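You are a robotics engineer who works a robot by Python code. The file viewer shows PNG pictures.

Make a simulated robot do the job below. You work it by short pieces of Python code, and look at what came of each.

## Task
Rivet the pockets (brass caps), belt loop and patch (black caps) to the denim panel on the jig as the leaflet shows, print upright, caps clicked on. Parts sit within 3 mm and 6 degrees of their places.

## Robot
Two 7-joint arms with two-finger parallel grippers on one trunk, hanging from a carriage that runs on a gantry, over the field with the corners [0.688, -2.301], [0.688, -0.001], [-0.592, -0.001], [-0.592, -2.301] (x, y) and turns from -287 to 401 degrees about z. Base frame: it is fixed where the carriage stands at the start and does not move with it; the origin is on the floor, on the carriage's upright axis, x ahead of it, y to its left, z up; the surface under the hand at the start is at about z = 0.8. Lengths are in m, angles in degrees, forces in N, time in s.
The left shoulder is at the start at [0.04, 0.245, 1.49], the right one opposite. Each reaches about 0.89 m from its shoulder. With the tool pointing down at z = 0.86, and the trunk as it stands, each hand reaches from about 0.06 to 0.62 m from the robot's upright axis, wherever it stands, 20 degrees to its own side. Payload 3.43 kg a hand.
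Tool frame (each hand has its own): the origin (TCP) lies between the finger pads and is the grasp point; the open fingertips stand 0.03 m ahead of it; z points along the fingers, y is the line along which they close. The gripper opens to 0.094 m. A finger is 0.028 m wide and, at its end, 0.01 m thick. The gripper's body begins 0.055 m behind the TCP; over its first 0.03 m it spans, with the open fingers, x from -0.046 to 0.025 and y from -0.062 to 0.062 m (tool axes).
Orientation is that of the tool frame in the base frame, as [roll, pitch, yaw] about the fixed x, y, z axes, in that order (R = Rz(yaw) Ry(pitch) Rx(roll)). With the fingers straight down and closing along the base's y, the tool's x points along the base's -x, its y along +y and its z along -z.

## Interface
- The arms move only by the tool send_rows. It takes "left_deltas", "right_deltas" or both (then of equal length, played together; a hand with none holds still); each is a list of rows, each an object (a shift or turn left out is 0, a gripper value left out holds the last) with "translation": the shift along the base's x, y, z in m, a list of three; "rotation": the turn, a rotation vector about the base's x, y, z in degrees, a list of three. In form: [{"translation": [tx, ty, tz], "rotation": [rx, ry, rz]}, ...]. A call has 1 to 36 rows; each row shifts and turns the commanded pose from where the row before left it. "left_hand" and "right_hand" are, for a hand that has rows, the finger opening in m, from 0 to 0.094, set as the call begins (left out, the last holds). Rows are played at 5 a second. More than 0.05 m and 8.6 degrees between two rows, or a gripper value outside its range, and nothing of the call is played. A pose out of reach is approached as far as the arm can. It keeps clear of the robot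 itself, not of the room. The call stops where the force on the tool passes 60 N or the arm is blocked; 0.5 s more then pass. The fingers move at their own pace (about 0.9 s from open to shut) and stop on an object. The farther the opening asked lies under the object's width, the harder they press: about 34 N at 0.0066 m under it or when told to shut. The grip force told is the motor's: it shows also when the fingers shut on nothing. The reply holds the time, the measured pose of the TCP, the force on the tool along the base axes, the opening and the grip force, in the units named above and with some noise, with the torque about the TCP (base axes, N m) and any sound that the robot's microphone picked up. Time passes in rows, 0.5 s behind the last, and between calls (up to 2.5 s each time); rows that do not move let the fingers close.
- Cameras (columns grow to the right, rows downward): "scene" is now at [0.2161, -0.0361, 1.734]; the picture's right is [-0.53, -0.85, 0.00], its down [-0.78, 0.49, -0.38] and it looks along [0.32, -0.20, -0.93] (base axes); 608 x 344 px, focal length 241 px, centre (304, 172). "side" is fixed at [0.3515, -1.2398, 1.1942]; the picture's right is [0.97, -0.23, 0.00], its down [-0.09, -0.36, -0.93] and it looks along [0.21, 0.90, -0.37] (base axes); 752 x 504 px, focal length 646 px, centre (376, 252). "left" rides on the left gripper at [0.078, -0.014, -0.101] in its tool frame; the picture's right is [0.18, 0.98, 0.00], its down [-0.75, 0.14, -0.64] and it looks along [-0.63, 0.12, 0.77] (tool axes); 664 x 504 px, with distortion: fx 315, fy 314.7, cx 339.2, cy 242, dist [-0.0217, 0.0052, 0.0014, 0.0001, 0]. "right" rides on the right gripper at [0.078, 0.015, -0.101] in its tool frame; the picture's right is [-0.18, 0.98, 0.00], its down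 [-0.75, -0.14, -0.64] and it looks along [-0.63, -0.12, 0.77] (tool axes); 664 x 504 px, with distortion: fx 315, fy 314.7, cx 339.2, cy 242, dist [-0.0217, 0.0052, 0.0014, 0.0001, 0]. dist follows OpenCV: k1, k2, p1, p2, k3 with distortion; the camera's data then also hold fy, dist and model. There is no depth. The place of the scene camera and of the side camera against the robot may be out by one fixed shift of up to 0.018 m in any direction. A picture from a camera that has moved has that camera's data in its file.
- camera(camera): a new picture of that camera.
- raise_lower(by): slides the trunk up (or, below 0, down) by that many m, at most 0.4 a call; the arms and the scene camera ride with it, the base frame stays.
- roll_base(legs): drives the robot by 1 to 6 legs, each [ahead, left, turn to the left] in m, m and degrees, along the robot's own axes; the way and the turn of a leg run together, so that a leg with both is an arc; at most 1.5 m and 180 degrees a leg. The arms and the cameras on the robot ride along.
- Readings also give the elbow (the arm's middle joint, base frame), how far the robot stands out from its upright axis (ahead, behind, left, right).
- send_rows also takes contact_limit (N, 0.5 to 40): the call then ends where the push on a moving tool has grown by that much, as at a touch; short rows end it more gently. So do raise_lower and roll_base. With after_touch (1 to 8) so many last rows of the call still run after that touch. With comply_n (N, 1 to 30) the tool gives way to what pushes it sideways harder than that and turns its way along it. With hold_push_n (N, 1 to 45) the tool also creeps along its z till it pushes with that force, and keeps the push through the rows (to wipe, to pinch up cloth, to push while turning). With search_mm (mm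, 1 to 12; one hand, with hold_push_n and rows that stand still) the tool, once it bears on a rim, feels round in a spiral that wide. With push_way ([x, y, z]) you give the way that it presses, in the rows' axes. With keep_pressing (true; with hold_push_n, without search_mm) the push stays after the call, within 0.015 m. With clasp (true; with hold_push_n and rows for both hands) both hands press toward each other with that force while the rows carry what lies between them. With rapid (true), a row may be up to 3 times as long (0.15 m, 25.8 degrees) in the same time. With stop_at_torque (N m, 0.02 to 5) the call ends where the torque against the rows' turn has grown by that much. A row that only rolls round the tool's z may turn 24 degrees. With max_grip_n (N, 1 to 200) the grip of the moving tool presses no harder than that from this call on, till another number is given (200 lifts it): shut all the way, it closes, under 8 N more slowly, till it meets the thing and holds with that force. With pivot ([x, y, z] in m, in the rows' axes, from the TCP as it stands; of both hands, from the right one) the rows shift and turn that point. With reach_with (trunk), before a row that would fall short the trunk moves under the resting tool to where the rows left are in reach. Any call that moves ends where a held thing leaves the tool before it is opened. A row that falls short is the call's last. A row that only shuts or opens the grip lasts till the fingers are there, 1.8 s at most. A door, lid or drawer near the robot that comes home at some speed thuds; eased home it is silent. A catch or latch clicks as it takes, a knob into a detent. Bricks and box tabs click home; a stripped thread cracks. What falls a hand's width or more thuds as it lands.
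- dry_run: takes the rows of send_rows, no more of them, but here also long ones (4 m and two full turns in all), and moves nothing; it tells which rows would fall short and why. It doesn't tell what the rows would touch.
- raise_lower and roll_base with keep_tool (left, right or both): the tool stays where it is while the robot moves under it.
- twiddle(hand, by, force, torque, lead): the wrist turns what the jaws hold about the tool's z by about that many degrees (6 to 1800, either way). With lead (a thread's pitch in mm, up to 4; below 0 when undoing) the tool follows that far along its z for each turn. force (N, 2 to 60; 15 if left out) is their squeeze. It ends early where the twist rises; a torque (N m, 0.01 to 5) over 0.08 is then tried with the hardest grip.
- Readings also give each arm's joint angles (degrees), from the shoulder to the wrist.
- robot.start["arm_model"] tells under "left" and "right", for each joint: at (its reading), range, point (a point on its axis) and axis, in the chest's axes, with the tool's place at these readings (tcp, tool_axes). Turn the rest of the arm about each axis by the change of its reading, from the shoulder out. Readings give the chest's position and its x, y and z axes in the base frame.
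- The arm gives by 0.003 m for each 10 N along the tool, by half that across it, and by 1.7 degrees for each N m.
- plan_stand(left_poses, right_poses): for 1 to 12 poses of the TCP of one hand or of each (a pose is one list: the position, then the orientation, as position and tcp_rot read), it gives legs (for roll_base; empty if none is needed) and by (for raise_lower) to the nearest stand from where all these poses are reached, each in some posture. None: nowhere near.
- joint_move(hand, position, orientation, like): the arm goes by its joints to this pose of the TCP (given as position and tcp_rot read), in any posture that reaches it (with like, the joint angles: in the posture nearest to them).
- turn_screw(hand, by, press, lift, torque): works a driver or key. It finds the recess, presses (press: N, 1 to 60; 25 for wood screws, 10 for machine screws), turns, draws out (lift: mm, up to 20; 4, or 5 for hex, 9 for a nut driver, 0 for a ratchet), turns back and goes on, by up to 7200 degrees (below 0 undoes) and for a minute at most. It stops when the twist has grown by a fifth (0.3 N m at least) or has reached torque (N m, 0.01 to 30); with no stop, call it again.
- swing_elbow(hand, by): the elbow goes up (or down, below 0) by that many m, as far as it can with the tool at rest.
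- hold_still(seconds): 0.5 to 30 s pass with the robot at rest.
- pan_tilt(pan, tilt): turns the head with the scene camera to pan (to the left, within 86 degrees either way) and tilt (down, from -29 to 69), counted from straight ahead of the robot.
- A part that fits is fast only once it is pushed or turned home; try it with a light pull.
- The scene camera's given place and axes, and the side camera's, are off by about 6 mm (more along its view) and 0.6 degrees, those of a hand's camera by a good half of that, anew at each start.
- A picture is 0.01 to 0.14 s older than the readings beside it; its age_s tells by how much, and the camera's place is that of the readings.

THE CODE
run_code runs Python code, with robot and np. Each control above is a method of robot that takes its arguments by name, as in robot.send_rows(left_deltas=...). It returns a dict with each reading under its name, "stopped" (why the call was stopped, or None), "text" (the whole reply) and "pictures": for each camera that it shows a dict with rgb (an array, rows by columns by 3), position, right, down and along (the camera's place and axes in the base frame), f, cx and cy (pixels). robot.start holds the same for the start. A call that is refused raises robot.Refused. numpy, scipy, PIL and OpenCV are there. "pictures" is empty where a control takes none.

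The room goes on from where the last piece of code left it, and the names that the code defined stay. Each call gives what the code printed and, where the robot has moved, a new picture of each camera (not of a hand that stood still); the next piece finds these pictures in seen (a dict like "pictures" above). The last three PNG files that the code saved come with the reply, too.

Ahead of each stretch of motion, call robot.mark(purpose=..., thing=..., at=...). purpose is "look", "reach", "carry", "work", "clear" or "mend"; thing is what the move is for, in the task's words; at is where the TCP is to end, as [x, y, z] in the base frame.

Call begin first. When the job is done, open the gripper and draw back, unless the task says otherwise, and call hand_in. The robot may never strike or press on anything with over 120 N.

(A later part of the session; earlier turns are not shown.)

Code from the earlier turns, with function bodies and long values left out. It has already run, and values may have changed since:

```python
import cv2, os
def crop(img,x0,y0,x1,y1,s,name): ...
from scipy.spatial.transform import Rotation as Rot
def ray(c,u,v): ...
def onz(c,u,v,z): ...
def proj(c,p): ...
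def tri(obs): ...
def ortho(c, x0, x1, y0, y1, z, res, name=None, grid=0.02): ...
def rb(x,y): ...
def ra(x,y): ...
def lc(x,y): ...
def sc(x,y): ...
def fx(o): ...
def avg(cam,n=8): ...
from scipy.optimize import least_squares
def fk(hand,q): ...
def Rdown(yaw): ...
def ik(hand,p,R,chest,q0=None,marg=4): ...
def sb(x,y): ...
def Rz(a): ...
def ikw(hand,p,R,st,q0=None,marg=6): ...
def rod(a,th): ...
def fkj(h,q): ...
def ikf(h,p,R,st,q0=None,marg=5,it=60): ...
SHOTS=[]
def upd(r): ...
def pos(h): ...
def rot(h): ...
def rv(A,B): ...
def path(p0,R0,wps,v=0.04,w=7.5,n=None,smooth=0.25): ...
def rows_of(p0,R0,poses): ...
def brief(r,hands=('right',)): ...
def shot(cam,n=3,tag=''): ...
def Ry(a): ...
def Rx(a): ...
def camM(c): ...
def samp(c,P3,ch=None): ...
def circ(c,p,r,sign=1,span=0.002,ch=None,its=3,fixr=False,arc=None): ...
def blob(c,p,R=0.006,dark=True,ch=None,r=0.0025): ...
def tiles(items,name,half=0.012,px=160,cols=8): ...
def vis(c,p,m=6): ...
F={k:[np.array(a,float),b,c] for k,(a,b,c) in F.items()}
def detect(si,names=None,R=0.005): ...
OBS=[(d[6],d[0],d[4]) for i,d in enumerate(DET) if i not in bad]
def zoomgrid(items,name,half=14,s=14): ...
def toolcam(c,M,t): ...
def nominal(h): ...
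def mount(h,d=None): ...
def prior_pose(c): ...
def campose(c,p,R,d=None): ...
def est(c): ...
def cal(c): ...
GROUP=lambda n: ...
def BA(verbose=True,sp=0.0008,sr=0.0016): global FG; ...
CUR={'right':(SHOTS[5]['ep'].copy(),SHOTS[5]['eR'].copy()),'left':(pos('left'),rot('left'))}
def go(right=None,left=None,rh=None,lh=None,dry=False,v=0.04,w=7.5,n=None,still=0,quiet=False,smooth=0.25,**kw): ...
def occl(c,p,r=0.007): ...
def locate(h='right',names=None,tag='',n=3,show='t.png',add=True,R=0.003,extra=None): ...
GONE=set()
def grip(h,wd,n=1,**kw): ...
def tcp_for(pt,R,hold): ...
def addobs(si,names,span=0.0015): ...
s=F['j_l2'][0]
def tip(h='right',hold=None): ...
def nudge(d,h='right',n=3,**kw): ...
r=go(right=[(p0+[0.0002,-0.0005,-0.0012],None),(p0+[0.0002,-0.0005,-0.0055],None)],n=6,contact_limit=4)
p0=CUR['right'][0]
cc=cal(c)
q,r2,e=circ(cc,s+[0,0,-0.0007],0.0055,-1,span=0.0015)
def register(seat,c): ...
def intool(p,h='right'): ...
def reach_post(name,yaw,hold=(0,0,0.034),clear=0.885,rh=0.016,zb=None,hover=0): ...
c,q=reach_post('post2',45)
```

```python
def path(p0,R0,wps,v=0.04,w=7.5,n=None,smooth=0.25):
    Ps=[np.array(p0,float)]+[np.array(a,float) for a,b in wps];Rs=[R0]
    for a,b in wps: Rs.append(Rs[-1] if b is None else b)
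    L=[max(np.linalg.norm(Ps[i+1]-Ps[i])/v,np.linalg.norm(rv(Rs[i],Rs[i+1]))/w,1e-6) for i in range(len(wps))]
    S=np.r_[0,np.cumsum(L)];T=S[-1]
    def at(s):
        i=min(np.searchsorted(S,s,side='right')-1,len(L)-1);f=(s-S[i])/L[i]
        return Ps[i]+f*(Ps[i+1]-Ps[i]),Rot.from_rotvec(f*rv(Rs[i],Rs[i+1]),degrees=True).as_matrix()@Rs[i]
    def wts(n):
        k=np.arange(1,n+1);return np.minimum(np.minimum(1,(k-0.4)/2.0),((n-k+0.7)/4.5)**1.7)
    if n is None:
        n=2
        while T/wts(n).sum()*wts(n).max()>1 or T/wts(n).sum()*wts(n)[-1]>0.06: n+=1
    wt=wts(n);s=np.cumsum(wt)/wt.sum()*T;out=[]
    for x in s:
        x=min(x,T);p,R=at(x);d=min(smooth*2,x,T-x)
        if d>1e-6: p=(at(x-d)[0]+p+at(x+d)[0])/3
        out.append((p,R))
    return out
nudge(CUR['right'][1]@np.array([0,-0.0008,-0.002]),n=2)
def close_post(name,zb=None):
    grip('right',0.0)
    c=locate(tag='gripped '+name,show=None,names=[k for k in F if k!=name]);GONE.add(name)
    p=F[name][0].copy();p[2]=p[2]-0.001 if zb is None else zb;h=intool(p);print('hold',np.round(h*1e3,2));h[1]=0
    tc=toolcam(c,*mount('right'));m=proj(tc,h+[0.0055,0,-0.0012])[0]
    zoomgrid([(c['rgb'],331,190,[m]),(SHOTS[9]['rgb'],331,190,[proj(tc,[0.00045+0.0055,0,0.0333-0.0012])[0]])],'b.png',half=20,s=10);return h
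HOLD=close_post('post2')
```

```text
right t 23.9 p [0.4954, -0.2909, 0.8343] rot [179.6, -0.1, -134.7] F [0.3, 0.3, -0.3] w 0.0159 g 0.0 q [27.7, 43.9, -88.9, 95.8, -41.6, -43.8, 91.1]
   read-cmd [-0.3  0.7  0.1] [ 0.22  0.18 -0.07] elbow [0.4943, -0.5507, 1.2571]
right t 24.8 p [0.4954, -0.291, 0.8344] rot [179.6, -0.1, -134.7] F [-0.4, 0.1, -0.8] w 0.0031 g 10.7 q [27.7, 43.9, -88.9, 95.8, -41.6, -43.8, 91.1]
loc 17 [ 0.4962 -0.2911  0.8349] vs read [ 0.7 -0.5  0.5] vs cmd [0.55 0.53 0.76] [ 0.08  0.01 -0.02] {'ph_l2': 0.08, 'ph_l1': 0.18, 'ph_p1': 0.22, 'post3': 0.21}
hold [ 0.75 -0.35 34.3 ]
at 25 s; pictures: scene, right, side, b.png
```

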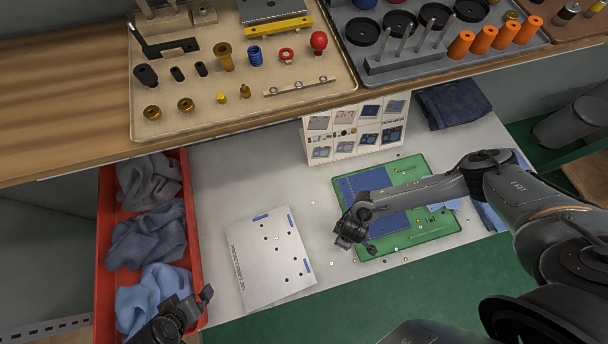

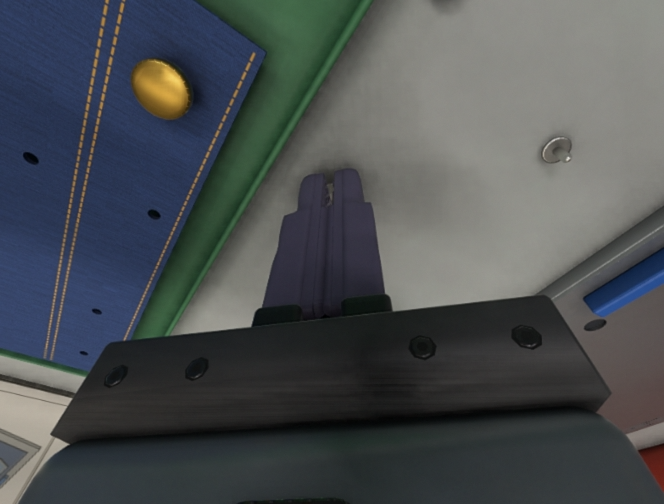

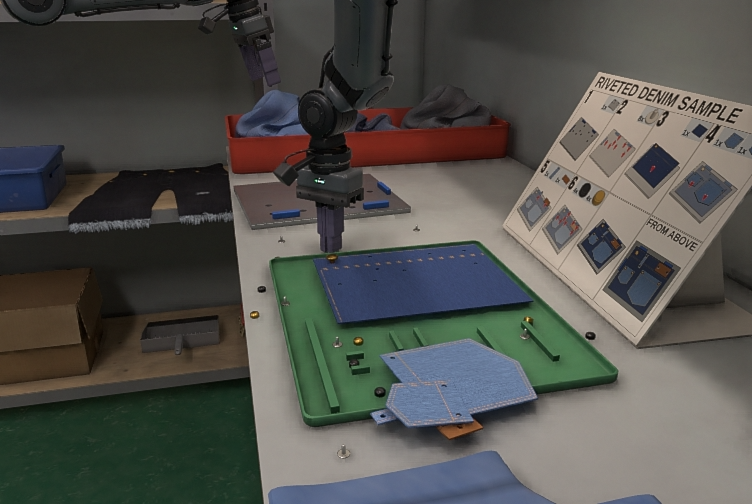

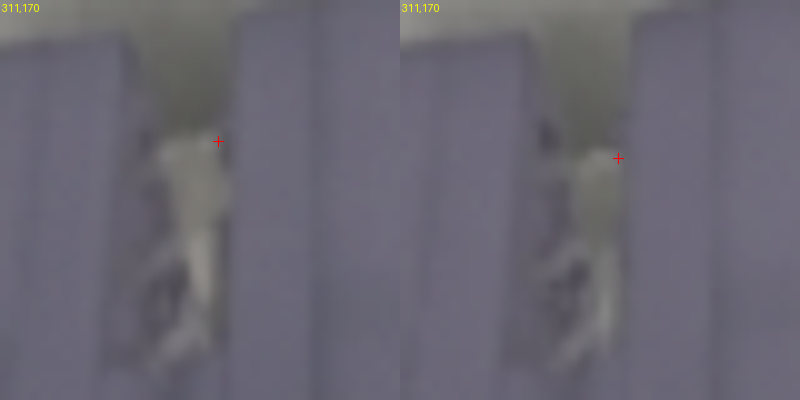

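```python
def err(s): return tip()-s
def carry_to(s,yaw,thing,clear=0.885,hover=0.004,via=None):
    R=Rdown(yaw);T=tcp_for(s+[0,0,hover],R,HOLD)
    robot.mark(purpose='carry',thing=thing,at=list(map(float,T-[0,0,hover+0.002])))
    p0=CUR['right'][0];d=T-p0;d[2]=0;u=d/np.linalg.norm(d)
    wps=[(p0+[0,0,0.015],None),(np.r_[(p0+u*0.015)[:2],clear],None)]+(via or [])+[(np.r_[(T-u*0.015)[:2],clear],R),(T+[0,0,0.012],R),(T,R)]
    go(right=wps,v=0.042)
    c=locate(tag='over '+thing,show=None);print('err',np.round(err(s)*1e3,2));return c
def seat_post(seat):
    s=F['j_'+seat][0]
    for k in range(3):
        e=err(s)
        if np.linalg.norm(e[:2])<(0.0008 if k else 0.0006): break
        nudge(np.r_[-0.85*e[:2],min(0,0.0018-e[2])],n=3,quiet=True);locate(tag='aim',show=None,add=False);print('err',np.round(err(s)*1e3,2))
    e=err(s);p0=CUR['right'][0];q=p0+np.r_[-0.8*e[:2],0]
    rows=[{'translation':[float(-0.8*e[0]),float(-0.8*e[1]),float(-max(0,e[2]-0.0005))]}]+[{'translation':[0,0,-0.0009]}]*5
    r=upd(robot.send_rows(right_deltas=rows,contact_limit=4));print(r['stopped'],r['right_wrist_force']);CUR['right']=(pos('right'),rot('right'))
    c=locate(tag='touch '+seat,show=None);e=err(s);print('err',np.round(e*1e3,2));return e
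c=carry_to(F['j_s2'][0],45,'rivet post 2 to its jig seat')
e=seat_post('s2')
```

```text
right t 27.5 p [0.5741, -0.0185, 0.8508] rot [-179.9, 0.0, -135.3] F [0.5, -0.3, 0.3] w 0.0028 g 15.0 q [40.6, -1.2, -82.9, 50.6, -57.6, -40.4, 97.1]
   read-cmd [ 1.5 -0.3  0.2] [-0.07 -0.07 -0.3 ] elbow [0.5258, -0.2817, 1.2369]
loc 18 [ 0.574  -0.0187  0.8505] vs read [-0.1  0.   0.1] vs cmd [ 1.34 -0.53 -0.15] [-0.12 -0.08 -0.23] {'j_l1': 0.16, 'j_b1': 0.17, 'jp_l2': 0.2}
err [ 1.38 -0.6   3.85]
loc 19 [ 0.5729 -0.0186  0.8486] vs read [ 0.6 -0.8  0.2] vs cmd [ 0.14 -0.38  0.16] [0.09 0.02 0.  ] {'j_l1': 0.14, 'j_b1': 0.13, 'jp_l2': 0.23}
err [ 0.33 -0.41  1.96]
stopped in row 6 (right hand): the force on the tool changed by as much as was asked; the commanded pose now lies on the row's line, as far along as the tool got [-0.1, -0.6, 0.6]
loc 20 [ 0.5722 -0.0178  0.8448] vs read [-0.5 -0.6  0.2] vs cmd [-0.47 -0.56  0.74] [-0.   -0.03  0.04] {'j_l1': 0.13, 'j_b1': 0.16, 'jp_l2': 0.21}
err [-0.32  0.38 -1.8 ]
at 30 s; pictures: scene, right, side
```

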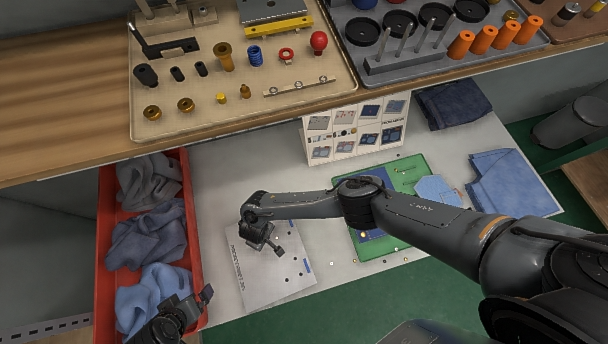

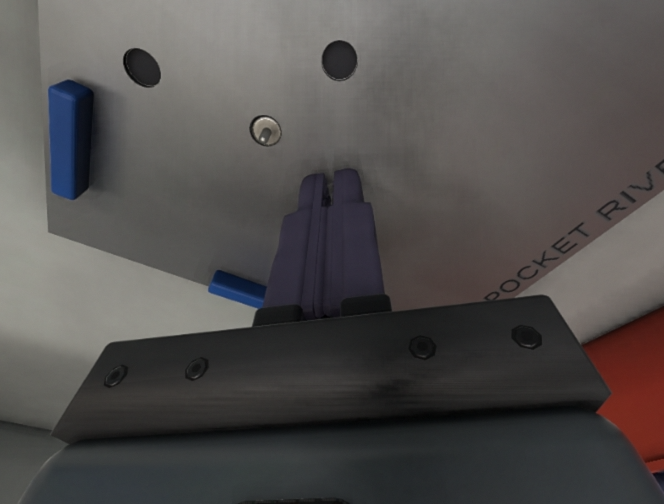

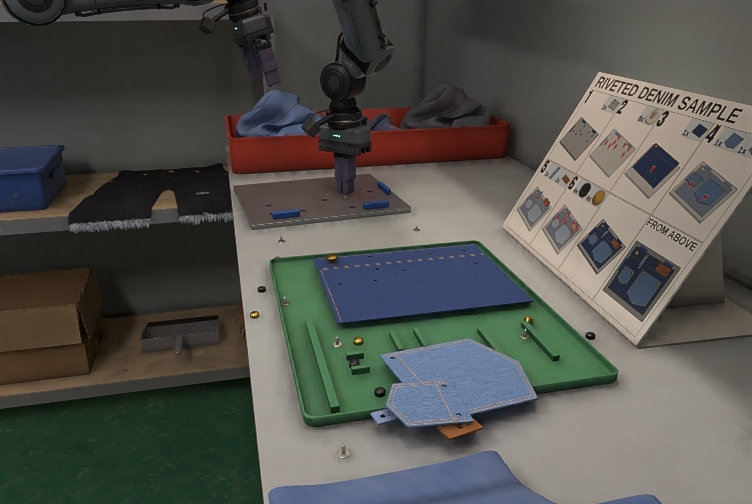

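```python
def release(wd=0.016,thing='rivet post'):
    robot.mark(purpose='clear',thing=thing,at=list(map(float,CUR['right'][0]+[0,0,0.03])))
    r=upd(robot.send_rows(right_deltas=[{'translation':[0,0,0]}],right_hand=wd));print('open',r['right_gripper_width'],r['stopped'])
release()
F['jp_s2']=[F['j_s2'][0]+np.r_[e[:2],-0.0007],0.00555,-1];GONE.add('j_s2')
ZT=F['post3'][0][2]-0.001
c1=cal(SHOTS[1]);its=[]
for n,(u,v),z,r_ in [('post5',(237.2,117.6),0.003,0.0055),('post6',(332.3,48.8),0.003,0.0055),('post7',(269.3,260),0.003,0.0055),('post8',(81.6,123.3),0.001,0.0055),
   ('capB1',(493.6,21.4),0.004,0.006),('capB2',(305,4.3),0.004,0.006),('capB3',(244,139),0.006,0.006),('capB4',(289.7,267),0.006,0.006),
   ('capK1',(386,4.5),0.004,0.006),('capK2',(201,134),0.006,0.006),('capK3',(162.8,154.3),0.006,0.006),('capK4',(277.2,291.6),0.004,0.006)]:
    p=onz(c1,u,v,ZT+z);F[n]=[p,r_,0];print(n,np.round(p,4));its.append((c1,p,r_,n))
    if n.startswith('cap'):GONE.add(n)
for si in (2,5):
    cc=cal(SHOTS[si]);q,r2,e2=circ(cc,np.r_[0.655,-0.2245,ZT+0.001],0.0055,0,span=0.003,fixr=True);print(si,q,e2);its.append((cc,q,0.0055,'post4'))
F['post4'][0]=q
tiles(its,'a.png',half=0.025,px=250,cols=5)
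```

```text
open 0.016 None
post5 [ 0.452  -0.5897  0.8036]
post6 [ 0.4038 -0.4675  0.8036]
post7 [ 0.6766 -0.6251  0.8036]
post8 [ 0.4241 -0.7762  0.8016]
capB1 [ 0.4081 -0.3083  0.8046]
capB2 [ 0.3628 -0.4858  0.8046]
capB3 [ 0.4768 -0.5901  0.8066]
capB4 [ 0.6949 -0.5958  0.8066]
capK1 [ 0.3766 -0.4104  0.8046]
capK2 [ 0.4615 -0.6385  0.8066]
capK3 [ 0.4767 -0.6974  0.8066]
capK4 [ 0.7519 -0.6355  0.8046]
2 [ 0.65928115 -0.22488666  0.80163474] 0.2737456128910688
5 [ 0.65949231 -0.22477473  0.80163474] 0.27188016584977015
at 31 s; pictures: scene, right, side, a.png
```

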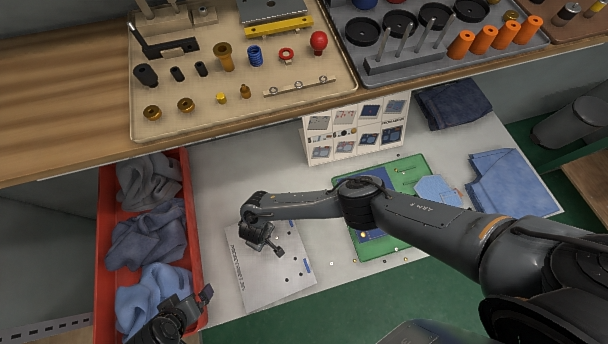

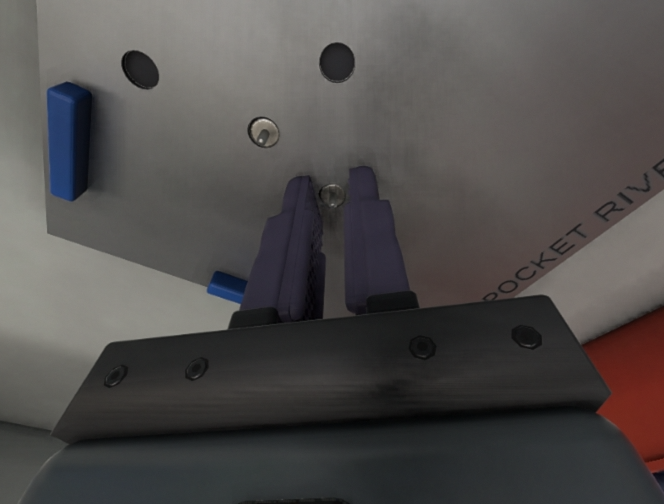

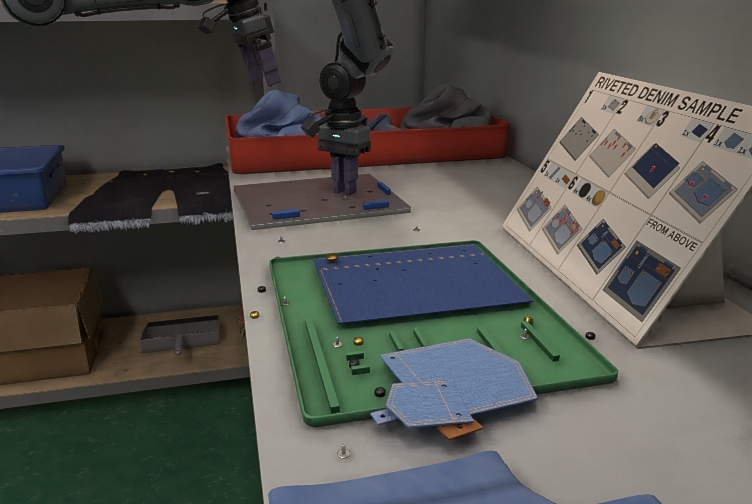

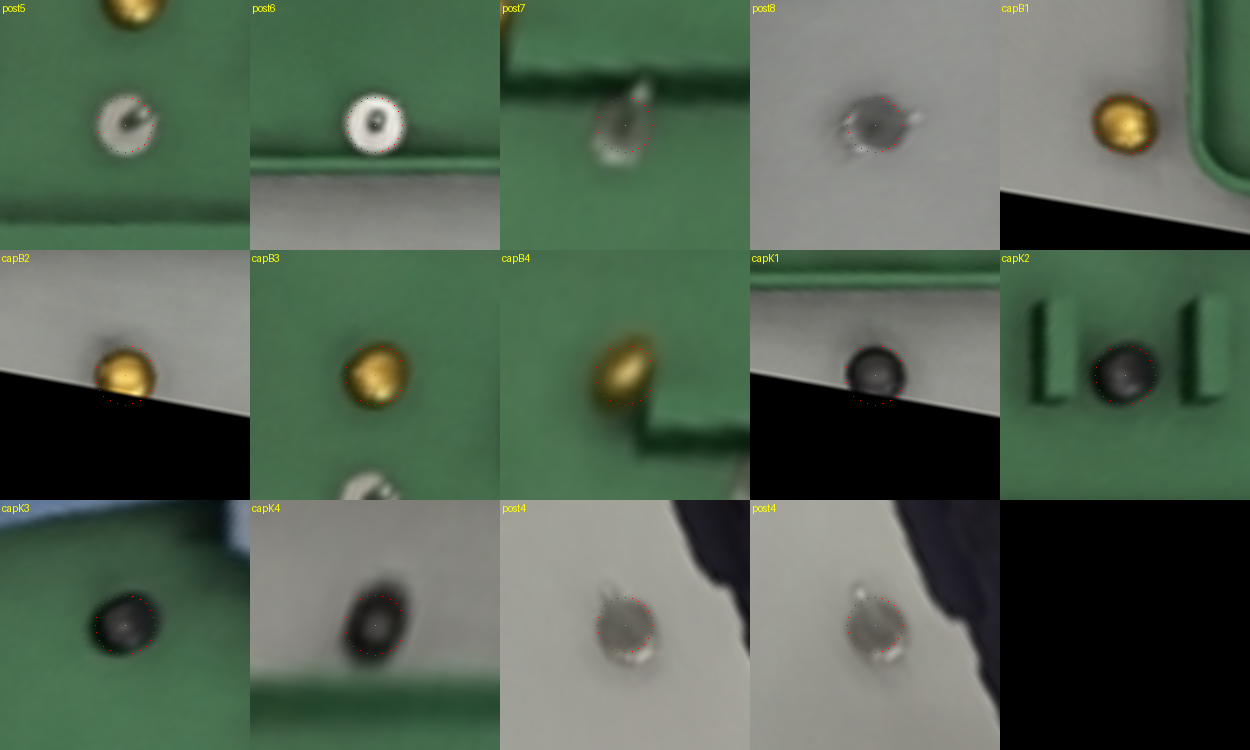

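```python
F['post4'][0]=np.array([0.6585,-0.2252,ZT+0.001])
c,q=reach_post('post4',45,hold=(0,0,0.0345),clear=0.88)
```

```text
right t 33.0 p [0.6578, -0.2254, 0.8336] rot [179.8, -0.1, -134.8] F [-0.9, 0.2, -0.3] w 0.016 g 0.0 q [38.8, 27.6, -79.9, 66.3, -53.7, -32.1, 84.1]
   read-cmd [-0.7 -0.2 -1.5] [0.07 0.21 0.2 ] elbow [0.5499, -0.4499, 1.2485]
no features
post map [ 2.000e-02 -7.700e-01  3.225e+01] seen [ 0.77 -0.36 32.25] 0.19
at 33 s; pictures: scene, right, side, a.png
```

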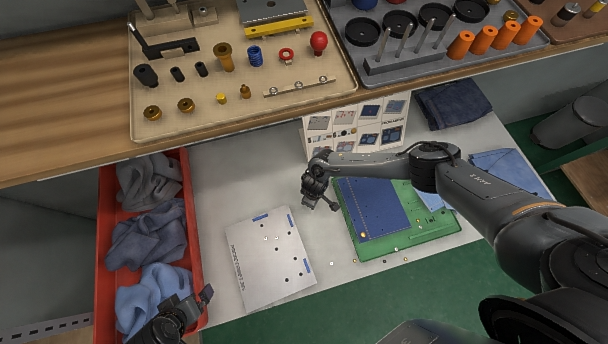

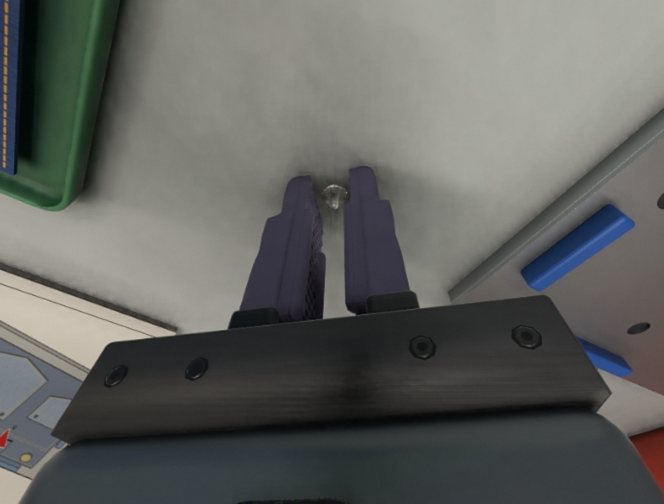

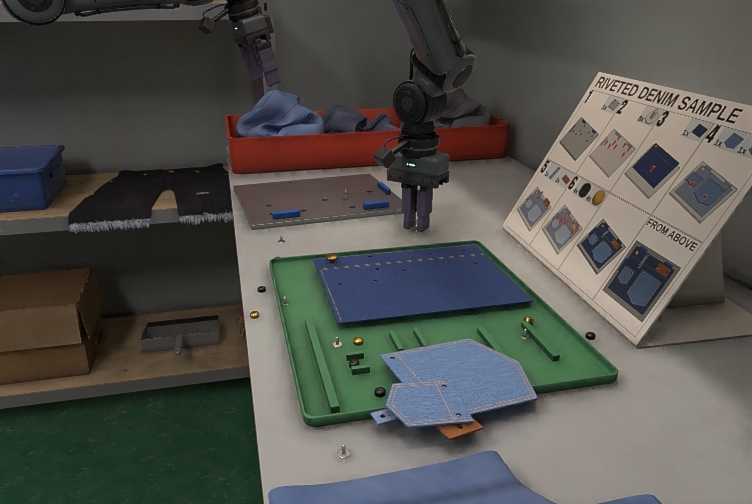

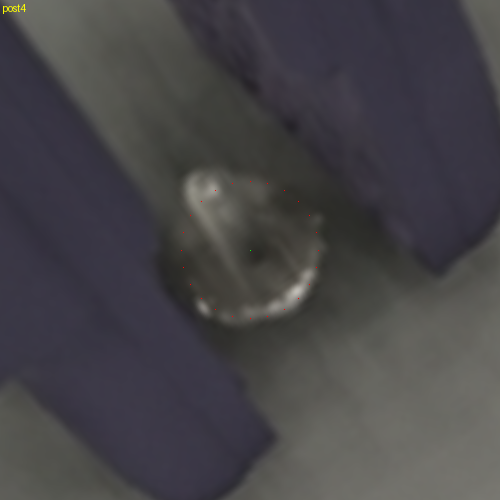

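```python
F['post4'][0]=q.copy()
HOLD=close_post('post4')
def slit(c):
    g=c['rgb'].astype(float).mean(2)[168:200,330:333].mean(1);print({168+i:int(x) for i,x in enumerate(g)})
for i in(9,17,len(SHOTS)-1): print(SHOTS[i]['tag']);slit(SHOTS[i])
```

```text
right t 34.4 p [0.6577, -0.2253, 0.8336] rot [179.8, -0.1, -134.8] F [-0.4, 0.2, 0.5] w 0.0025 g 33.9 q [38.8, 27.6, -79.9, 66.3, -53.7, -32.1, 84.1]
no features
hold [ 0.74 -0.47 33.26]
gripped post1
{168: 88, 169: 82, 170: 76, 171: 69, 172: 65, 173: 62, 174: 59, 175: 58, 176: 56, 177: 54, 178: 53, 179: 51, 180: 50, 181: 48, 182: 47, 183: 47, 184: 48, 185: 70, 186: 72, 187: 65, 188: 60, 189: 60, 190: 58, 191: 55, 192: 54, 193: 55, 194: 58, 195: 63, 196: 65, 197: 66, 198: 66, 199: 68}
gripped post2
{168: 80, 169: 71, 170: 66, 171: 63, 172: 60, 173: 57, 174: 54, 175: 51, 176: 49, 177: 48, 178: 46, 179: 44, 180: 44, 181: 43, 182: 45, 183: 58, 184: 71, 185: 67, 186: 67, 187: 69, 188: 72, 189: 72, 190: 71, 191: 69, 192: 66, 193: 73, 194: 79, 195: 80, 196: 80, 197: 79, 198: 75, 199: 70}
gripped post4
{168: 80, 169: 75, 170: 69, 171: 66, 172: 62, 173: 59, 174: 55, 175: 53, 176: 52, 177: 51, 178: 51, 179: 50, 180: 49, 181: 47, 182: 47, 183: 47, 184: 51, 185: 74, 186: 94, 187: 89, 188: 76, 189: 73, 190: 69, 191: 61, 192: 53, 193: 54, 194: 56, 195: 56, 196: 53, 197: 58, 198: 66, 199: 71}
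at 34 s; pictures: scene, right, side, b.png
```

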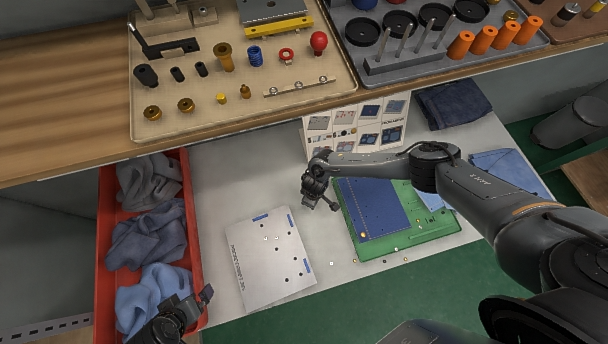

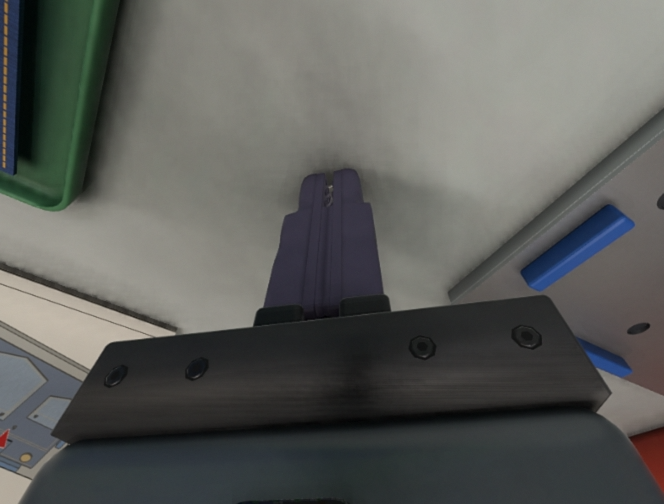

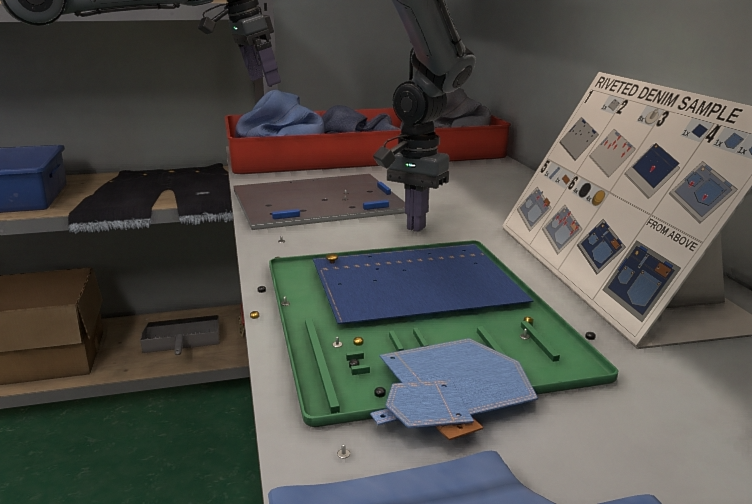

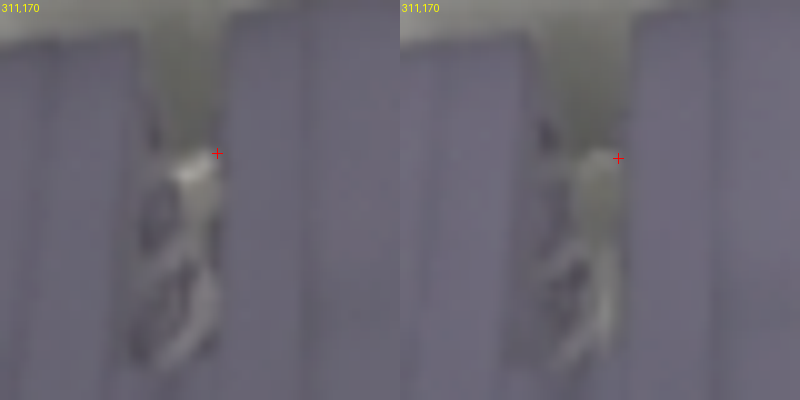

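```python
HOLD=np.array([0.0004,0,0.0333]);BIAS=np.array([0,0.0001,0])
c=carry_to(F['j_s1'][0],45,'rivet post 3 to its jig seat',clear=0.88)
e=seat_post('s1')
```

```text
right t 36.7 p [0.6228, -0.013, 0.8501] rot [179.8, -0.1, -134.8] F [0.1, -0.1, 0.8] w 0.0027 g 14.5 q [43.4, -5.4, -79.5, 37.4, -55.5, -36.1, 87.0]
   read-cmd [0.5 1.  0.5] [0.07 0.21 0.2 ] elbow [0.5262, -0.2546, 1.2526]
loc 23 [ 0.6225 -0.014   0.85  ] vs read [-0.3 -0.8 -0.3] vs cmd [ 0.22 -0.09  0.37] [0.05 0.16 0.23] {'jp_s2': 0.03}
err [ 0.13 -0.06  4.37]
stopped in row 6 (right hand): the force on the tool changed by as much as was asked; the commanded pose now lies on the row's line, as far along as the tool got [0.6, -0.4, 0.1]
loc 24 [ 0.6224 -0.0144  0.8432] vs read [ 0.1 -0.2 -0.1] vs cmd [ 0.48 -0.43  0.72] [-0.02 -0.06 -0.03] {'jp_s2': 0.01}
err [ 0.   -0.45 -2.4 ]
at 39 s; pictures: scene, right, side
```

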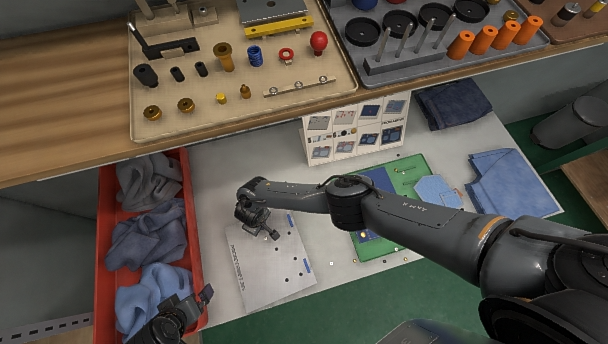

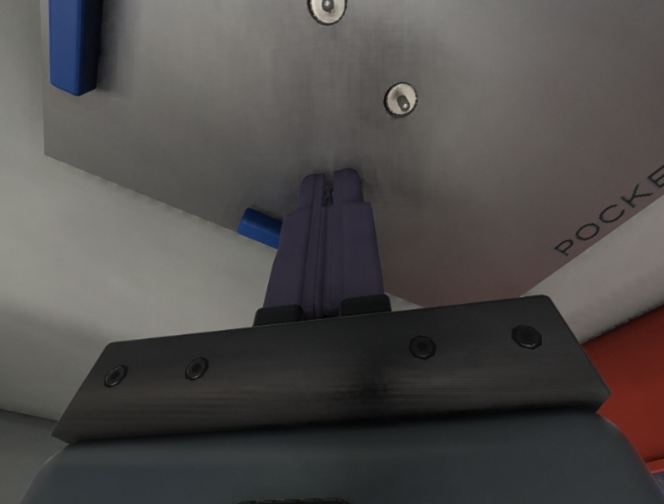

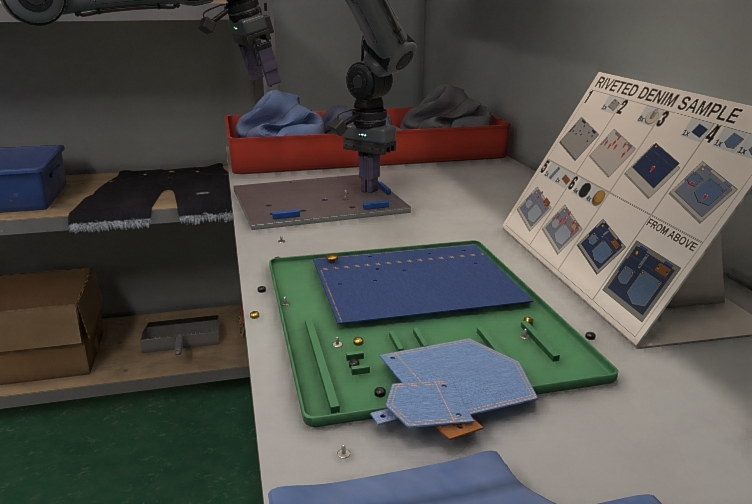

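```python
def pnp(c,D,sp=0.0009,sr=0.0016,zc=None):
    p0,R0=prior_pose(c);X=np.array([F[d[0]][0] for d in D]);U=np.array([d[1] for d in D])
    def f(x):
        x=x*1e-3;e=(proj(campose(c,p0+x[:3],Rot.from_rotvec(x[3:]).as_matrix()@R0),X)-U).ravel()/0.2
        return np.r_[e,x[:3]/sp,x[3:]/sr]
    s=least_squares(f,np.zeros(6));x=s.x*1e-3;c['ep']=p0+x[:3];c['eR']=Rot.from_rotvec(x[3:]).as_matrix()@R0;CUR[c['cam']]=(c['ep'].copy(),c['eR'].copy());print(np.round(s.x,2),np.round(s.fun[:-6]*0.2,2))
c=SHOTS[-1];cc=cal(c);D=[];its=[]
q,r2,e2=circ(cc,F['jp_l2'][0],0.00555,-1,span=0.001,fixr=True,arc=(-45,135));print(q-F['jp_l2'][0],e2);D.append(('jp_l2',proj(cc,q)[0]));its.append((cc,q,0.00555,'l2'))
q,r2,e2=circ(cc,F['jp_s2'][0],0.00555,-1,span=0.001);print(q-F['jp_s2'][0],r2,e2);its.append((cc,q,r2,'s2'))
q2,r3,e3=circ(cc,F['j_s2'][0],0.0065,1,span=0.0008,fixr=True);print(q2-F['j_s2'][0],r3,e3,'post in seat',(q-q2)*1e3);its.append((cc,q2,r3,'s2 rim'))
D.append(('j_s2',proj(cc,q2)[0]))
pnp(c,D);print(np.round(err(F['j_s1'][0])*1e3,2));tiles(its,'a.png',half=0.01,px=400,cols=3)
```

```text
[0.00017538 0.00056033 0.        ] 0.05392376882314404
[6.08421663e-06 2.13696857e-06 0.00000000e+00] 0.0055152500239936866 0.06865002475903614
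[5.33739805e-06 2.30903525e-04 0.00000000e+00] 0.0065 0.04822246645433704 post in seat [-0.32283989  0.15603389 -0.7       ]
[-0.1  -0.8   0.96 -0.06  0.17 -0.66] [ 0.03 -0.09 -0.05  0.11]
[-0.16 -1.04 -1.39]
at 39 s; pictures: a.png
```

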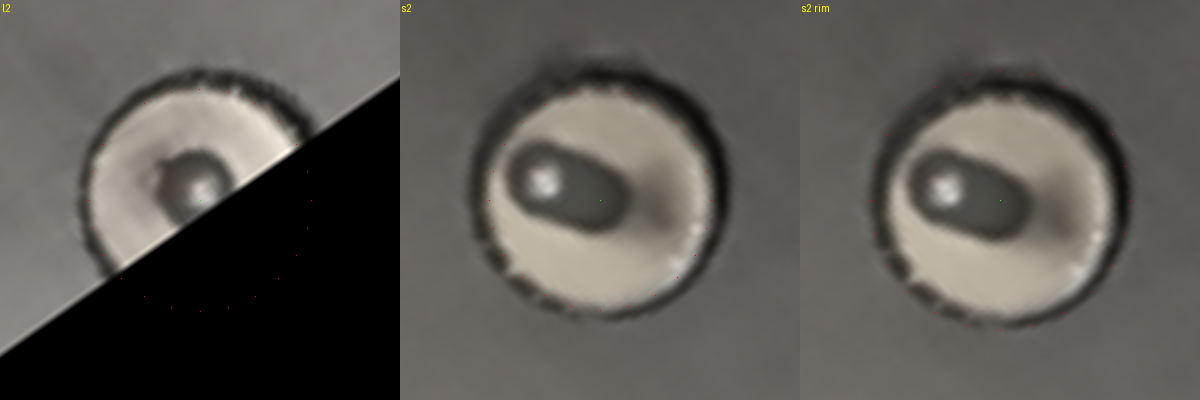

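```python
F['jp_s2'][0]=F['j_s2'][0]+np.array([-0.00032,0.00016,-0.0007])
def loc_s1():
    c=shot('right',3,'s1');c['ep'],c['eR']=CUR['right']
    for it in range(2):
        cc=cal(c);D=[]
        q,r2,e2=circ(cc,F['jp_l2'][0],0.00555,-1,span=0.001,fixr=True,arc=(-45,135));D.append(('jp_l2',proj(cc,q)[0]))
        q,r2,e2=circ(cc,F['jp_s2'][0],0.00555,-1,span=0.001);D.append(('jp_s2',proj(cc,q)[0]))
        pnp(c,D)
    e=err(F['j_s1'][0]);print(np.round(e*1e3,2));return e
nudge([0.0001,0.0010,0.0002],n=2)
e=loc_s1()
```

```text
right t 39.3 p [0.623, -0.013, 0.8431] rot [179.9, -0.1, -134.8] F [-0.7, 0.7, 0.0] w 0.0027 g 15.0 q [43.1, -6.6, -79.7, 34.6, -54.0, -35.3, 85.3]
   read-cmd [ 0.7  1.  -1.3] [-0.05 -0.02  0.07] elbow [0.5257, -0.2463, 1.249]
[-0.74 -1.16  1.04 -0.05  0.22 -1.6 ] [ 0.11 -0.17 -0.14  0.19]
[-0.74 -1.15  1.04 -0.05  0.22 -1.52] [ 0.1  -0.16 -0.14  0.18]
[-0.46  0.19 -1.29]
at 39 s; pictures: scene, side
```

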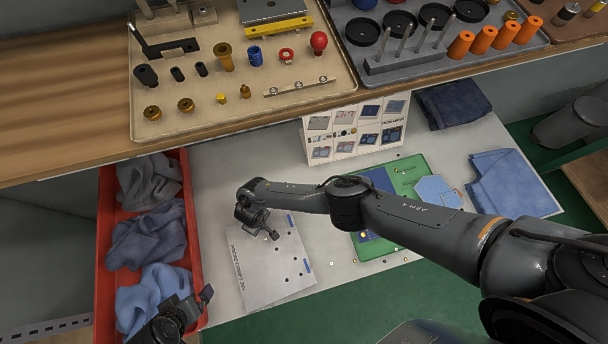

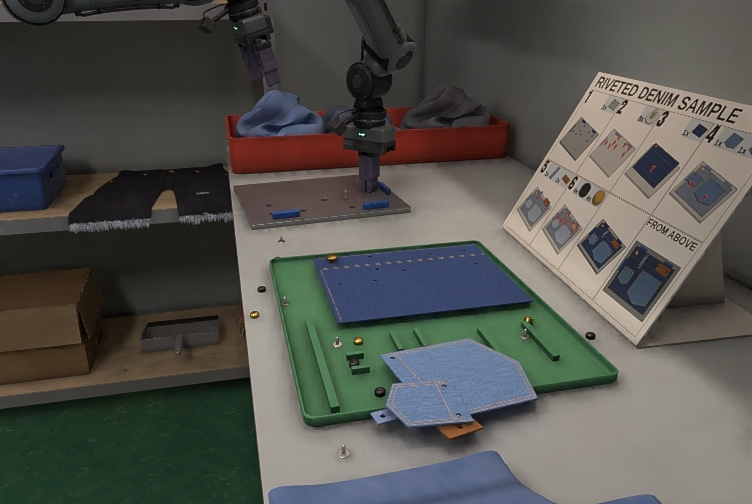

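```python
release(0.018)
def ring(c,seat,name='a.png'):
    cc=cal(c);s=F['j_'+seat][0]
    q2,r3,e3=circ(cc,s,0.0065,1,span=0.0008,fixr=True)
    q,r2,e2=circ(cc,q2+[0,0,-0.0007],0.00555,-1,span=0.0011,fixr=True)
    print(seat,'rim vs map',np.round((q2-s)[:2]*1e3,2),round(e3,2),'post in seat',np.round((q-q2)[:2]*1e3,2),round(e2,2))
    return (cc,q2,0.0065,seat),q-q2
c=shot('right',4,'s1 open');c['ep'],c['eR']=CUR['right']
it,d=ring(c,'s1');tiles([it],'a.png',half=0.01,px=500,cols=1)
```

```text
open 0.0179 None
s1 rim vs map [0.6  0.19] 0.12 post in seat [-0.39 -0.15] 0.15
at 40 s; pictures: scene, right, side, a.png
```

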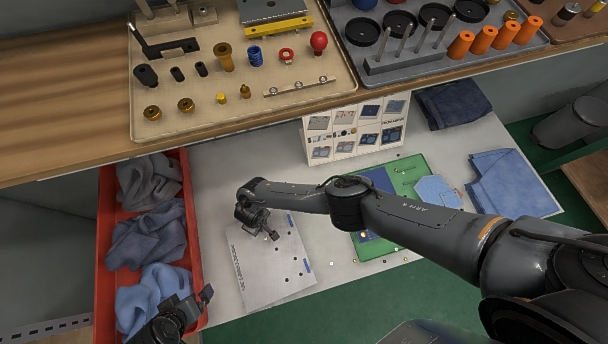

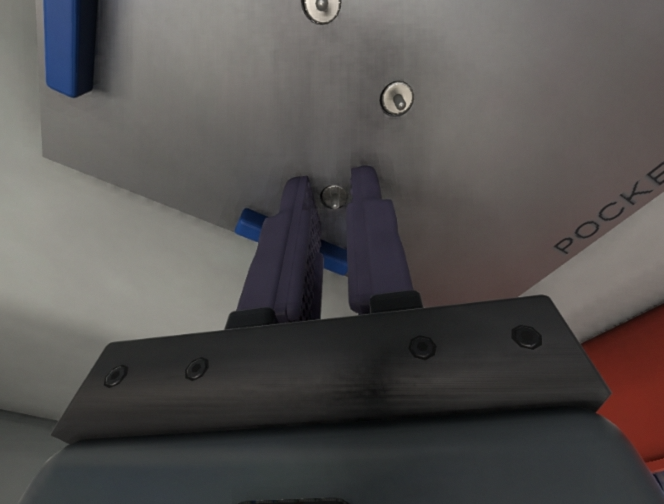

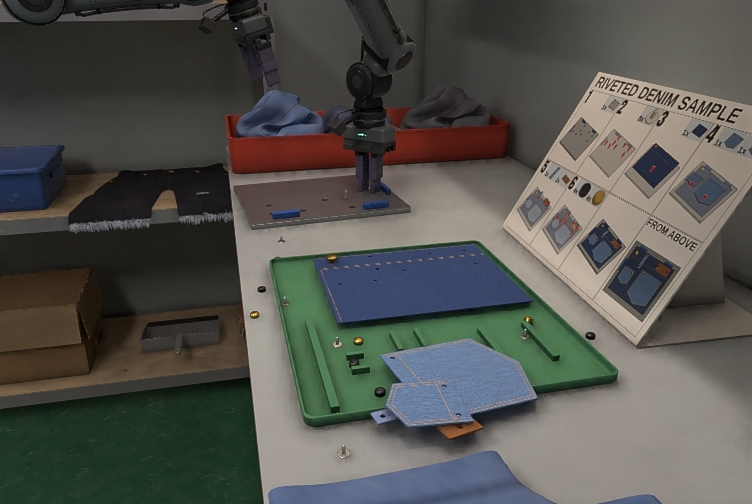

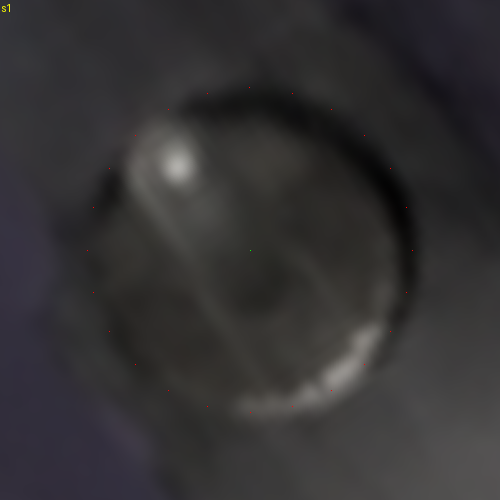

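```python
F['jp_s1']=[F['j_s1'][0]+np.array([-0.0003,0,-0.0007]),0.00555,-1];GONE.add('j_s1')
GONE|={'post5','post6','post7','post8'}
c,q=reach_post('post3',45,hold=(0,0,0.035),clear=0.88)
```

```text
right t 43.0 p [0.4213, -0.2242, 0.8336] rot [-179.9, 0.3, -135.2] F [-0.5, 0.4, -0.1] w 0.0161 g 0.2 q [24.2, 34.5, -91.9, 96.9, -41.5, -54.2, 98.3]
   read-cmd [-1.2  1.5 -2. ] [ 0.14 -0.28 -0.2 ] elbow [0.4811, -0.509, 1.2177]
no features
post map [ 0.69 -1.39 32.33] seen [ 0.09  0.18 32.33] 0.11
at 43 s; pictures: scene, right, side, a.png
```

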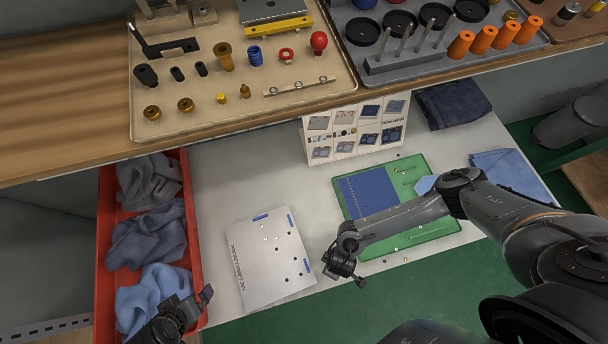

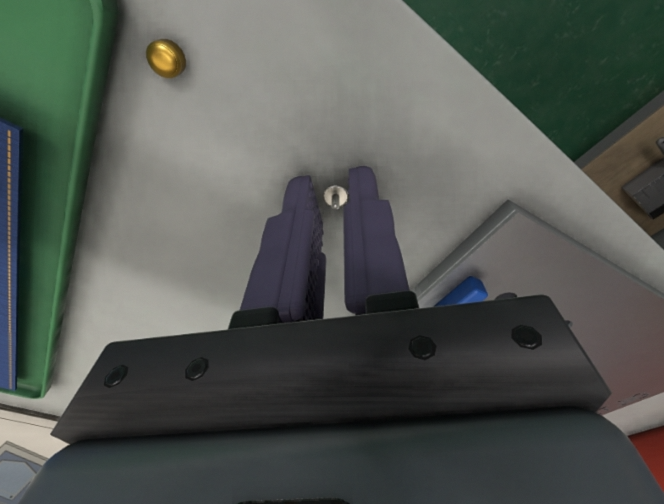

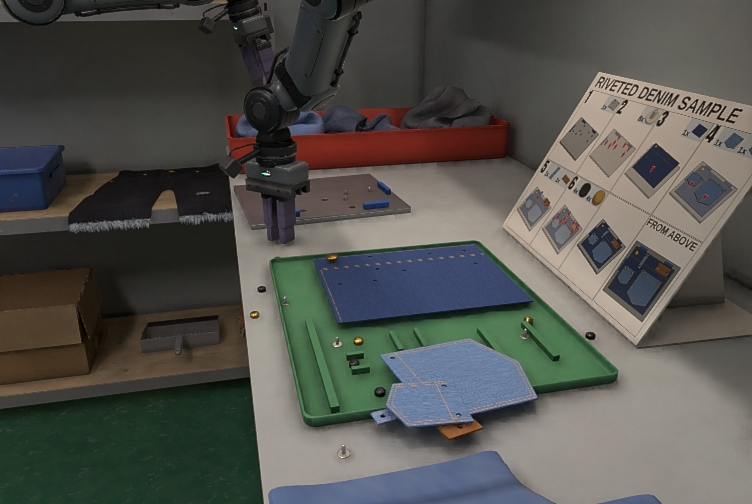

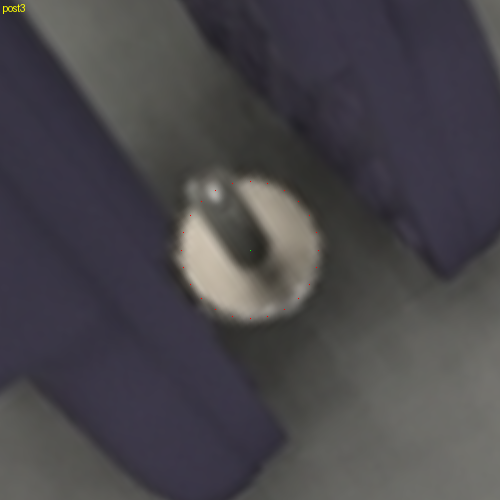

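```python
post3_map=F['post3'][0].copy();F['post3'][0]=q.copy()
HOLD=close_post('post3');slit(SHOTS[-1]);F['post3'][0]=post3_map
c=carry_to(F['j_b2'][0],45,'rivet post 4 to its jig seat',clear=0.878)
```

```text
right t 44.3 p [0.4214, -0.2242, 0.8337] rot [-179.9, 0.3, -135.2] F [0.2, 0.5, 0.0] w 0.0027 g 13.5 q [24.2, 34.5, -92.0, 96.9, -41.5, -54.2, 98.3]
no features
hold [ 0.19  0.25 33.44]
{168: 82, 169: 74, 170: 68, 171: 64, 172: 60, 173: 58, 174: 55, 175: 54, 176: 54, 177: 53, 178: 52, 179: 51, 180: 50, 181: 49, 182: 50, 183: 49, 184: 48, 185: 59, 186: 84, 187: 106, 188: 93, 189: 84, 190: 76, 191: 67, 192: 63, 193: 64, 194: 65, 195: 67, 196: 71, 197: 75, 198: 76, 199: 75}
right t 46.5 p [0.4152, -0.0586, 0.8494] rot [-179.8, 0.0, -135.3] F [0.3, 0.7, 0.1] w 0.0027 g 12.9 q [26.1, 7.6, -85.1, 77.2, -58.4, -58.4, 109.5]
   read-cmd [-0.1 -0.9 -0.4] [-0.14 -0.14 -0.3 ] elbow [0.4692, -0.3533, 1.185]
loc 29 [ 0.4164 -0.0595  0.8497] vs read [ 0.4 -0.5  0.2] vs cmd [ 1.08 -1.84 -0.09] [-0.1  -0.16 -0.26] {'j_p1': 0.1, 'j_p2': 0.1}
err [ 1.18 -1.9   3.91]
at 46 s; pictures: scene, right, side, b.png
```

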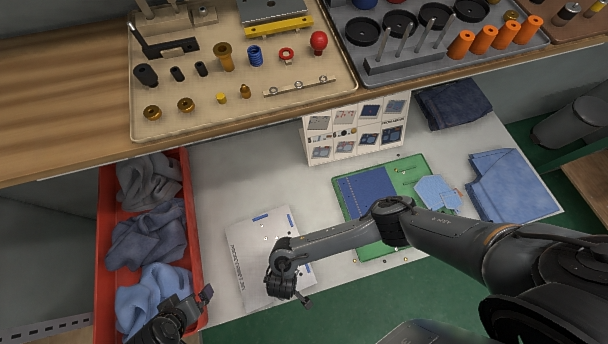

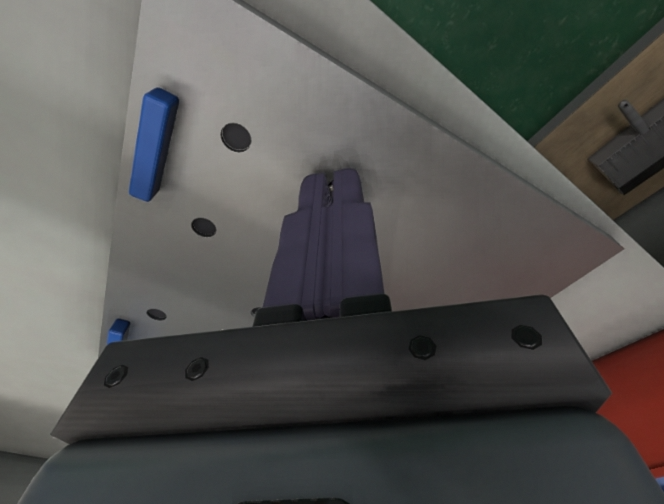

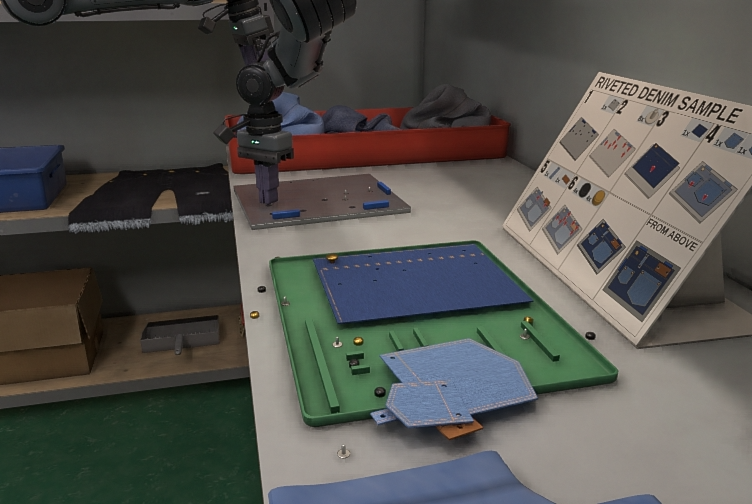

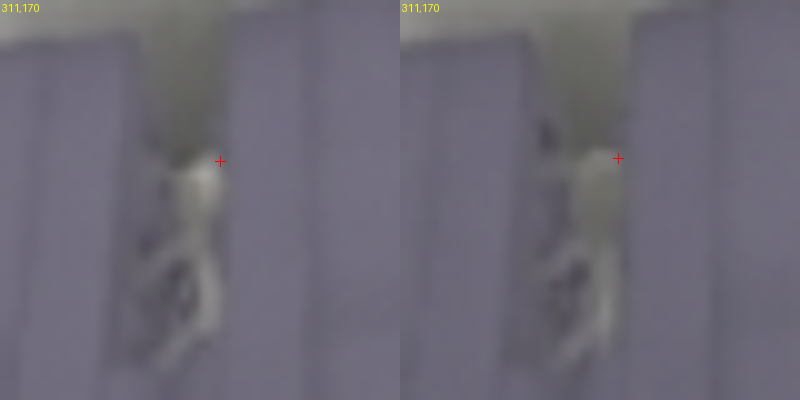

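```python
BODY={'right':np.float32([(108,342),(547,295),(610,395),(664,480),(664,504),(0,504),(50,435)]),'left':np.float32([(137,260),(548,320),(585,388),(645,504),(0,504),(0,485),(58,318),(98,243)])}
def occl(c,p,r=0.007):
    pp,R=est(c);M,t=mount(c['cam']);q=R.T@(np.array(p)-pp);w=c['w']/2+0.001;tc=toolcam(c,M,t)
    for dx,dy in((0,0),(r,0),(-r,0),(0,r),(0,-r)):
        s=np.linspace(0.05,1,200)[:,None];L=t+(q+[dx,dy,0]-t)*s;x,y,z=L.T;ay=abs(y)
        th=np.where(z>0.008,0.0105,0.0165)
        if np.any((abs(x)<0.0145)&(ay>w)&(ay<w+th)&(z<0.03)&(z>-0.07)):return True
        uv=proj(tc,q+[dx,dy,0])[0]
        if cv2.pointPolygonTest(BODY[c['cam']],(float(uv[0]),float(uv[1])),True)>-2:return True
    return False
HOLD[0]=0.00005
addobs(29,['j_l1']);c=SHOTS[29];pnp(c,[(o[1],o[2]) for o in OBS if o[0]==29]);print(np.round(err(F['j_b2'][0])*1e3,2))
e=seat_post('b2')
```

```text
j_l1 [ 0.33 -0.09  0.  ] 6.42 0.06
[ 0.45 -0.55  0.08 -0.06  0.47  1.06] [ 0.02  0.1  -0.07 -0.05  0.06 -0.05]
[ 1.34 -1.82  3.77]
loc 30 [ 0.4166 -0.0575  0.8477] vs read [ 0.7 -1.   0.3] vs cmd [1.32 0.49 0.18] [-0.12  0.06  0.03] {'j_l1': 0.14, 'j_p1': 0.04, 'j_p2': 0.13}
err [1.48 0.14 1.98]
loc 31 [ 0.4143 -0.0576  0.8477] vs read [-0.2 -1.4  0.2] vs cmd [-1.05  0.03  0.1 ] [ 0.05 -0.04 -0.  ] {'j_l1': 0.07, 'j_p1': 0.08, 'j_p2': 0.11}
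err [-0.81  0.08  1.9 ]
loc 32 [ 0.4143 -0.0576  0.8477] vs read [-0.2 -1.3  0.2] vs cmd [-0.66  0.1   0.1 ] [0. 0. 0.] {'j_l1': 0.06, 'j_p1': 0.08, 'j_p2': 0.12}
err [-0.78  0.12  1.9 ]
stopped in row 6 (right hand): the force on the tool changed by as much as was asked; the commanded pose now lies on the row's line, as far along as the tool got [0.2, 0.0, 1.0]
loc 33 [ 0.4154 -0.0579  0.8438] vs read [ 0.2 -1.2  0. ] vs cmd [-0.33 -1.09  0.32] [-0.03 -0.01  0.08] {'j_l1': 0.09, 'j_p1': 0.09, 'j_p2': 0.15}
err [ 0.27 -0.21 -1.93]
at 50 s; pictures: scene, right, side
```

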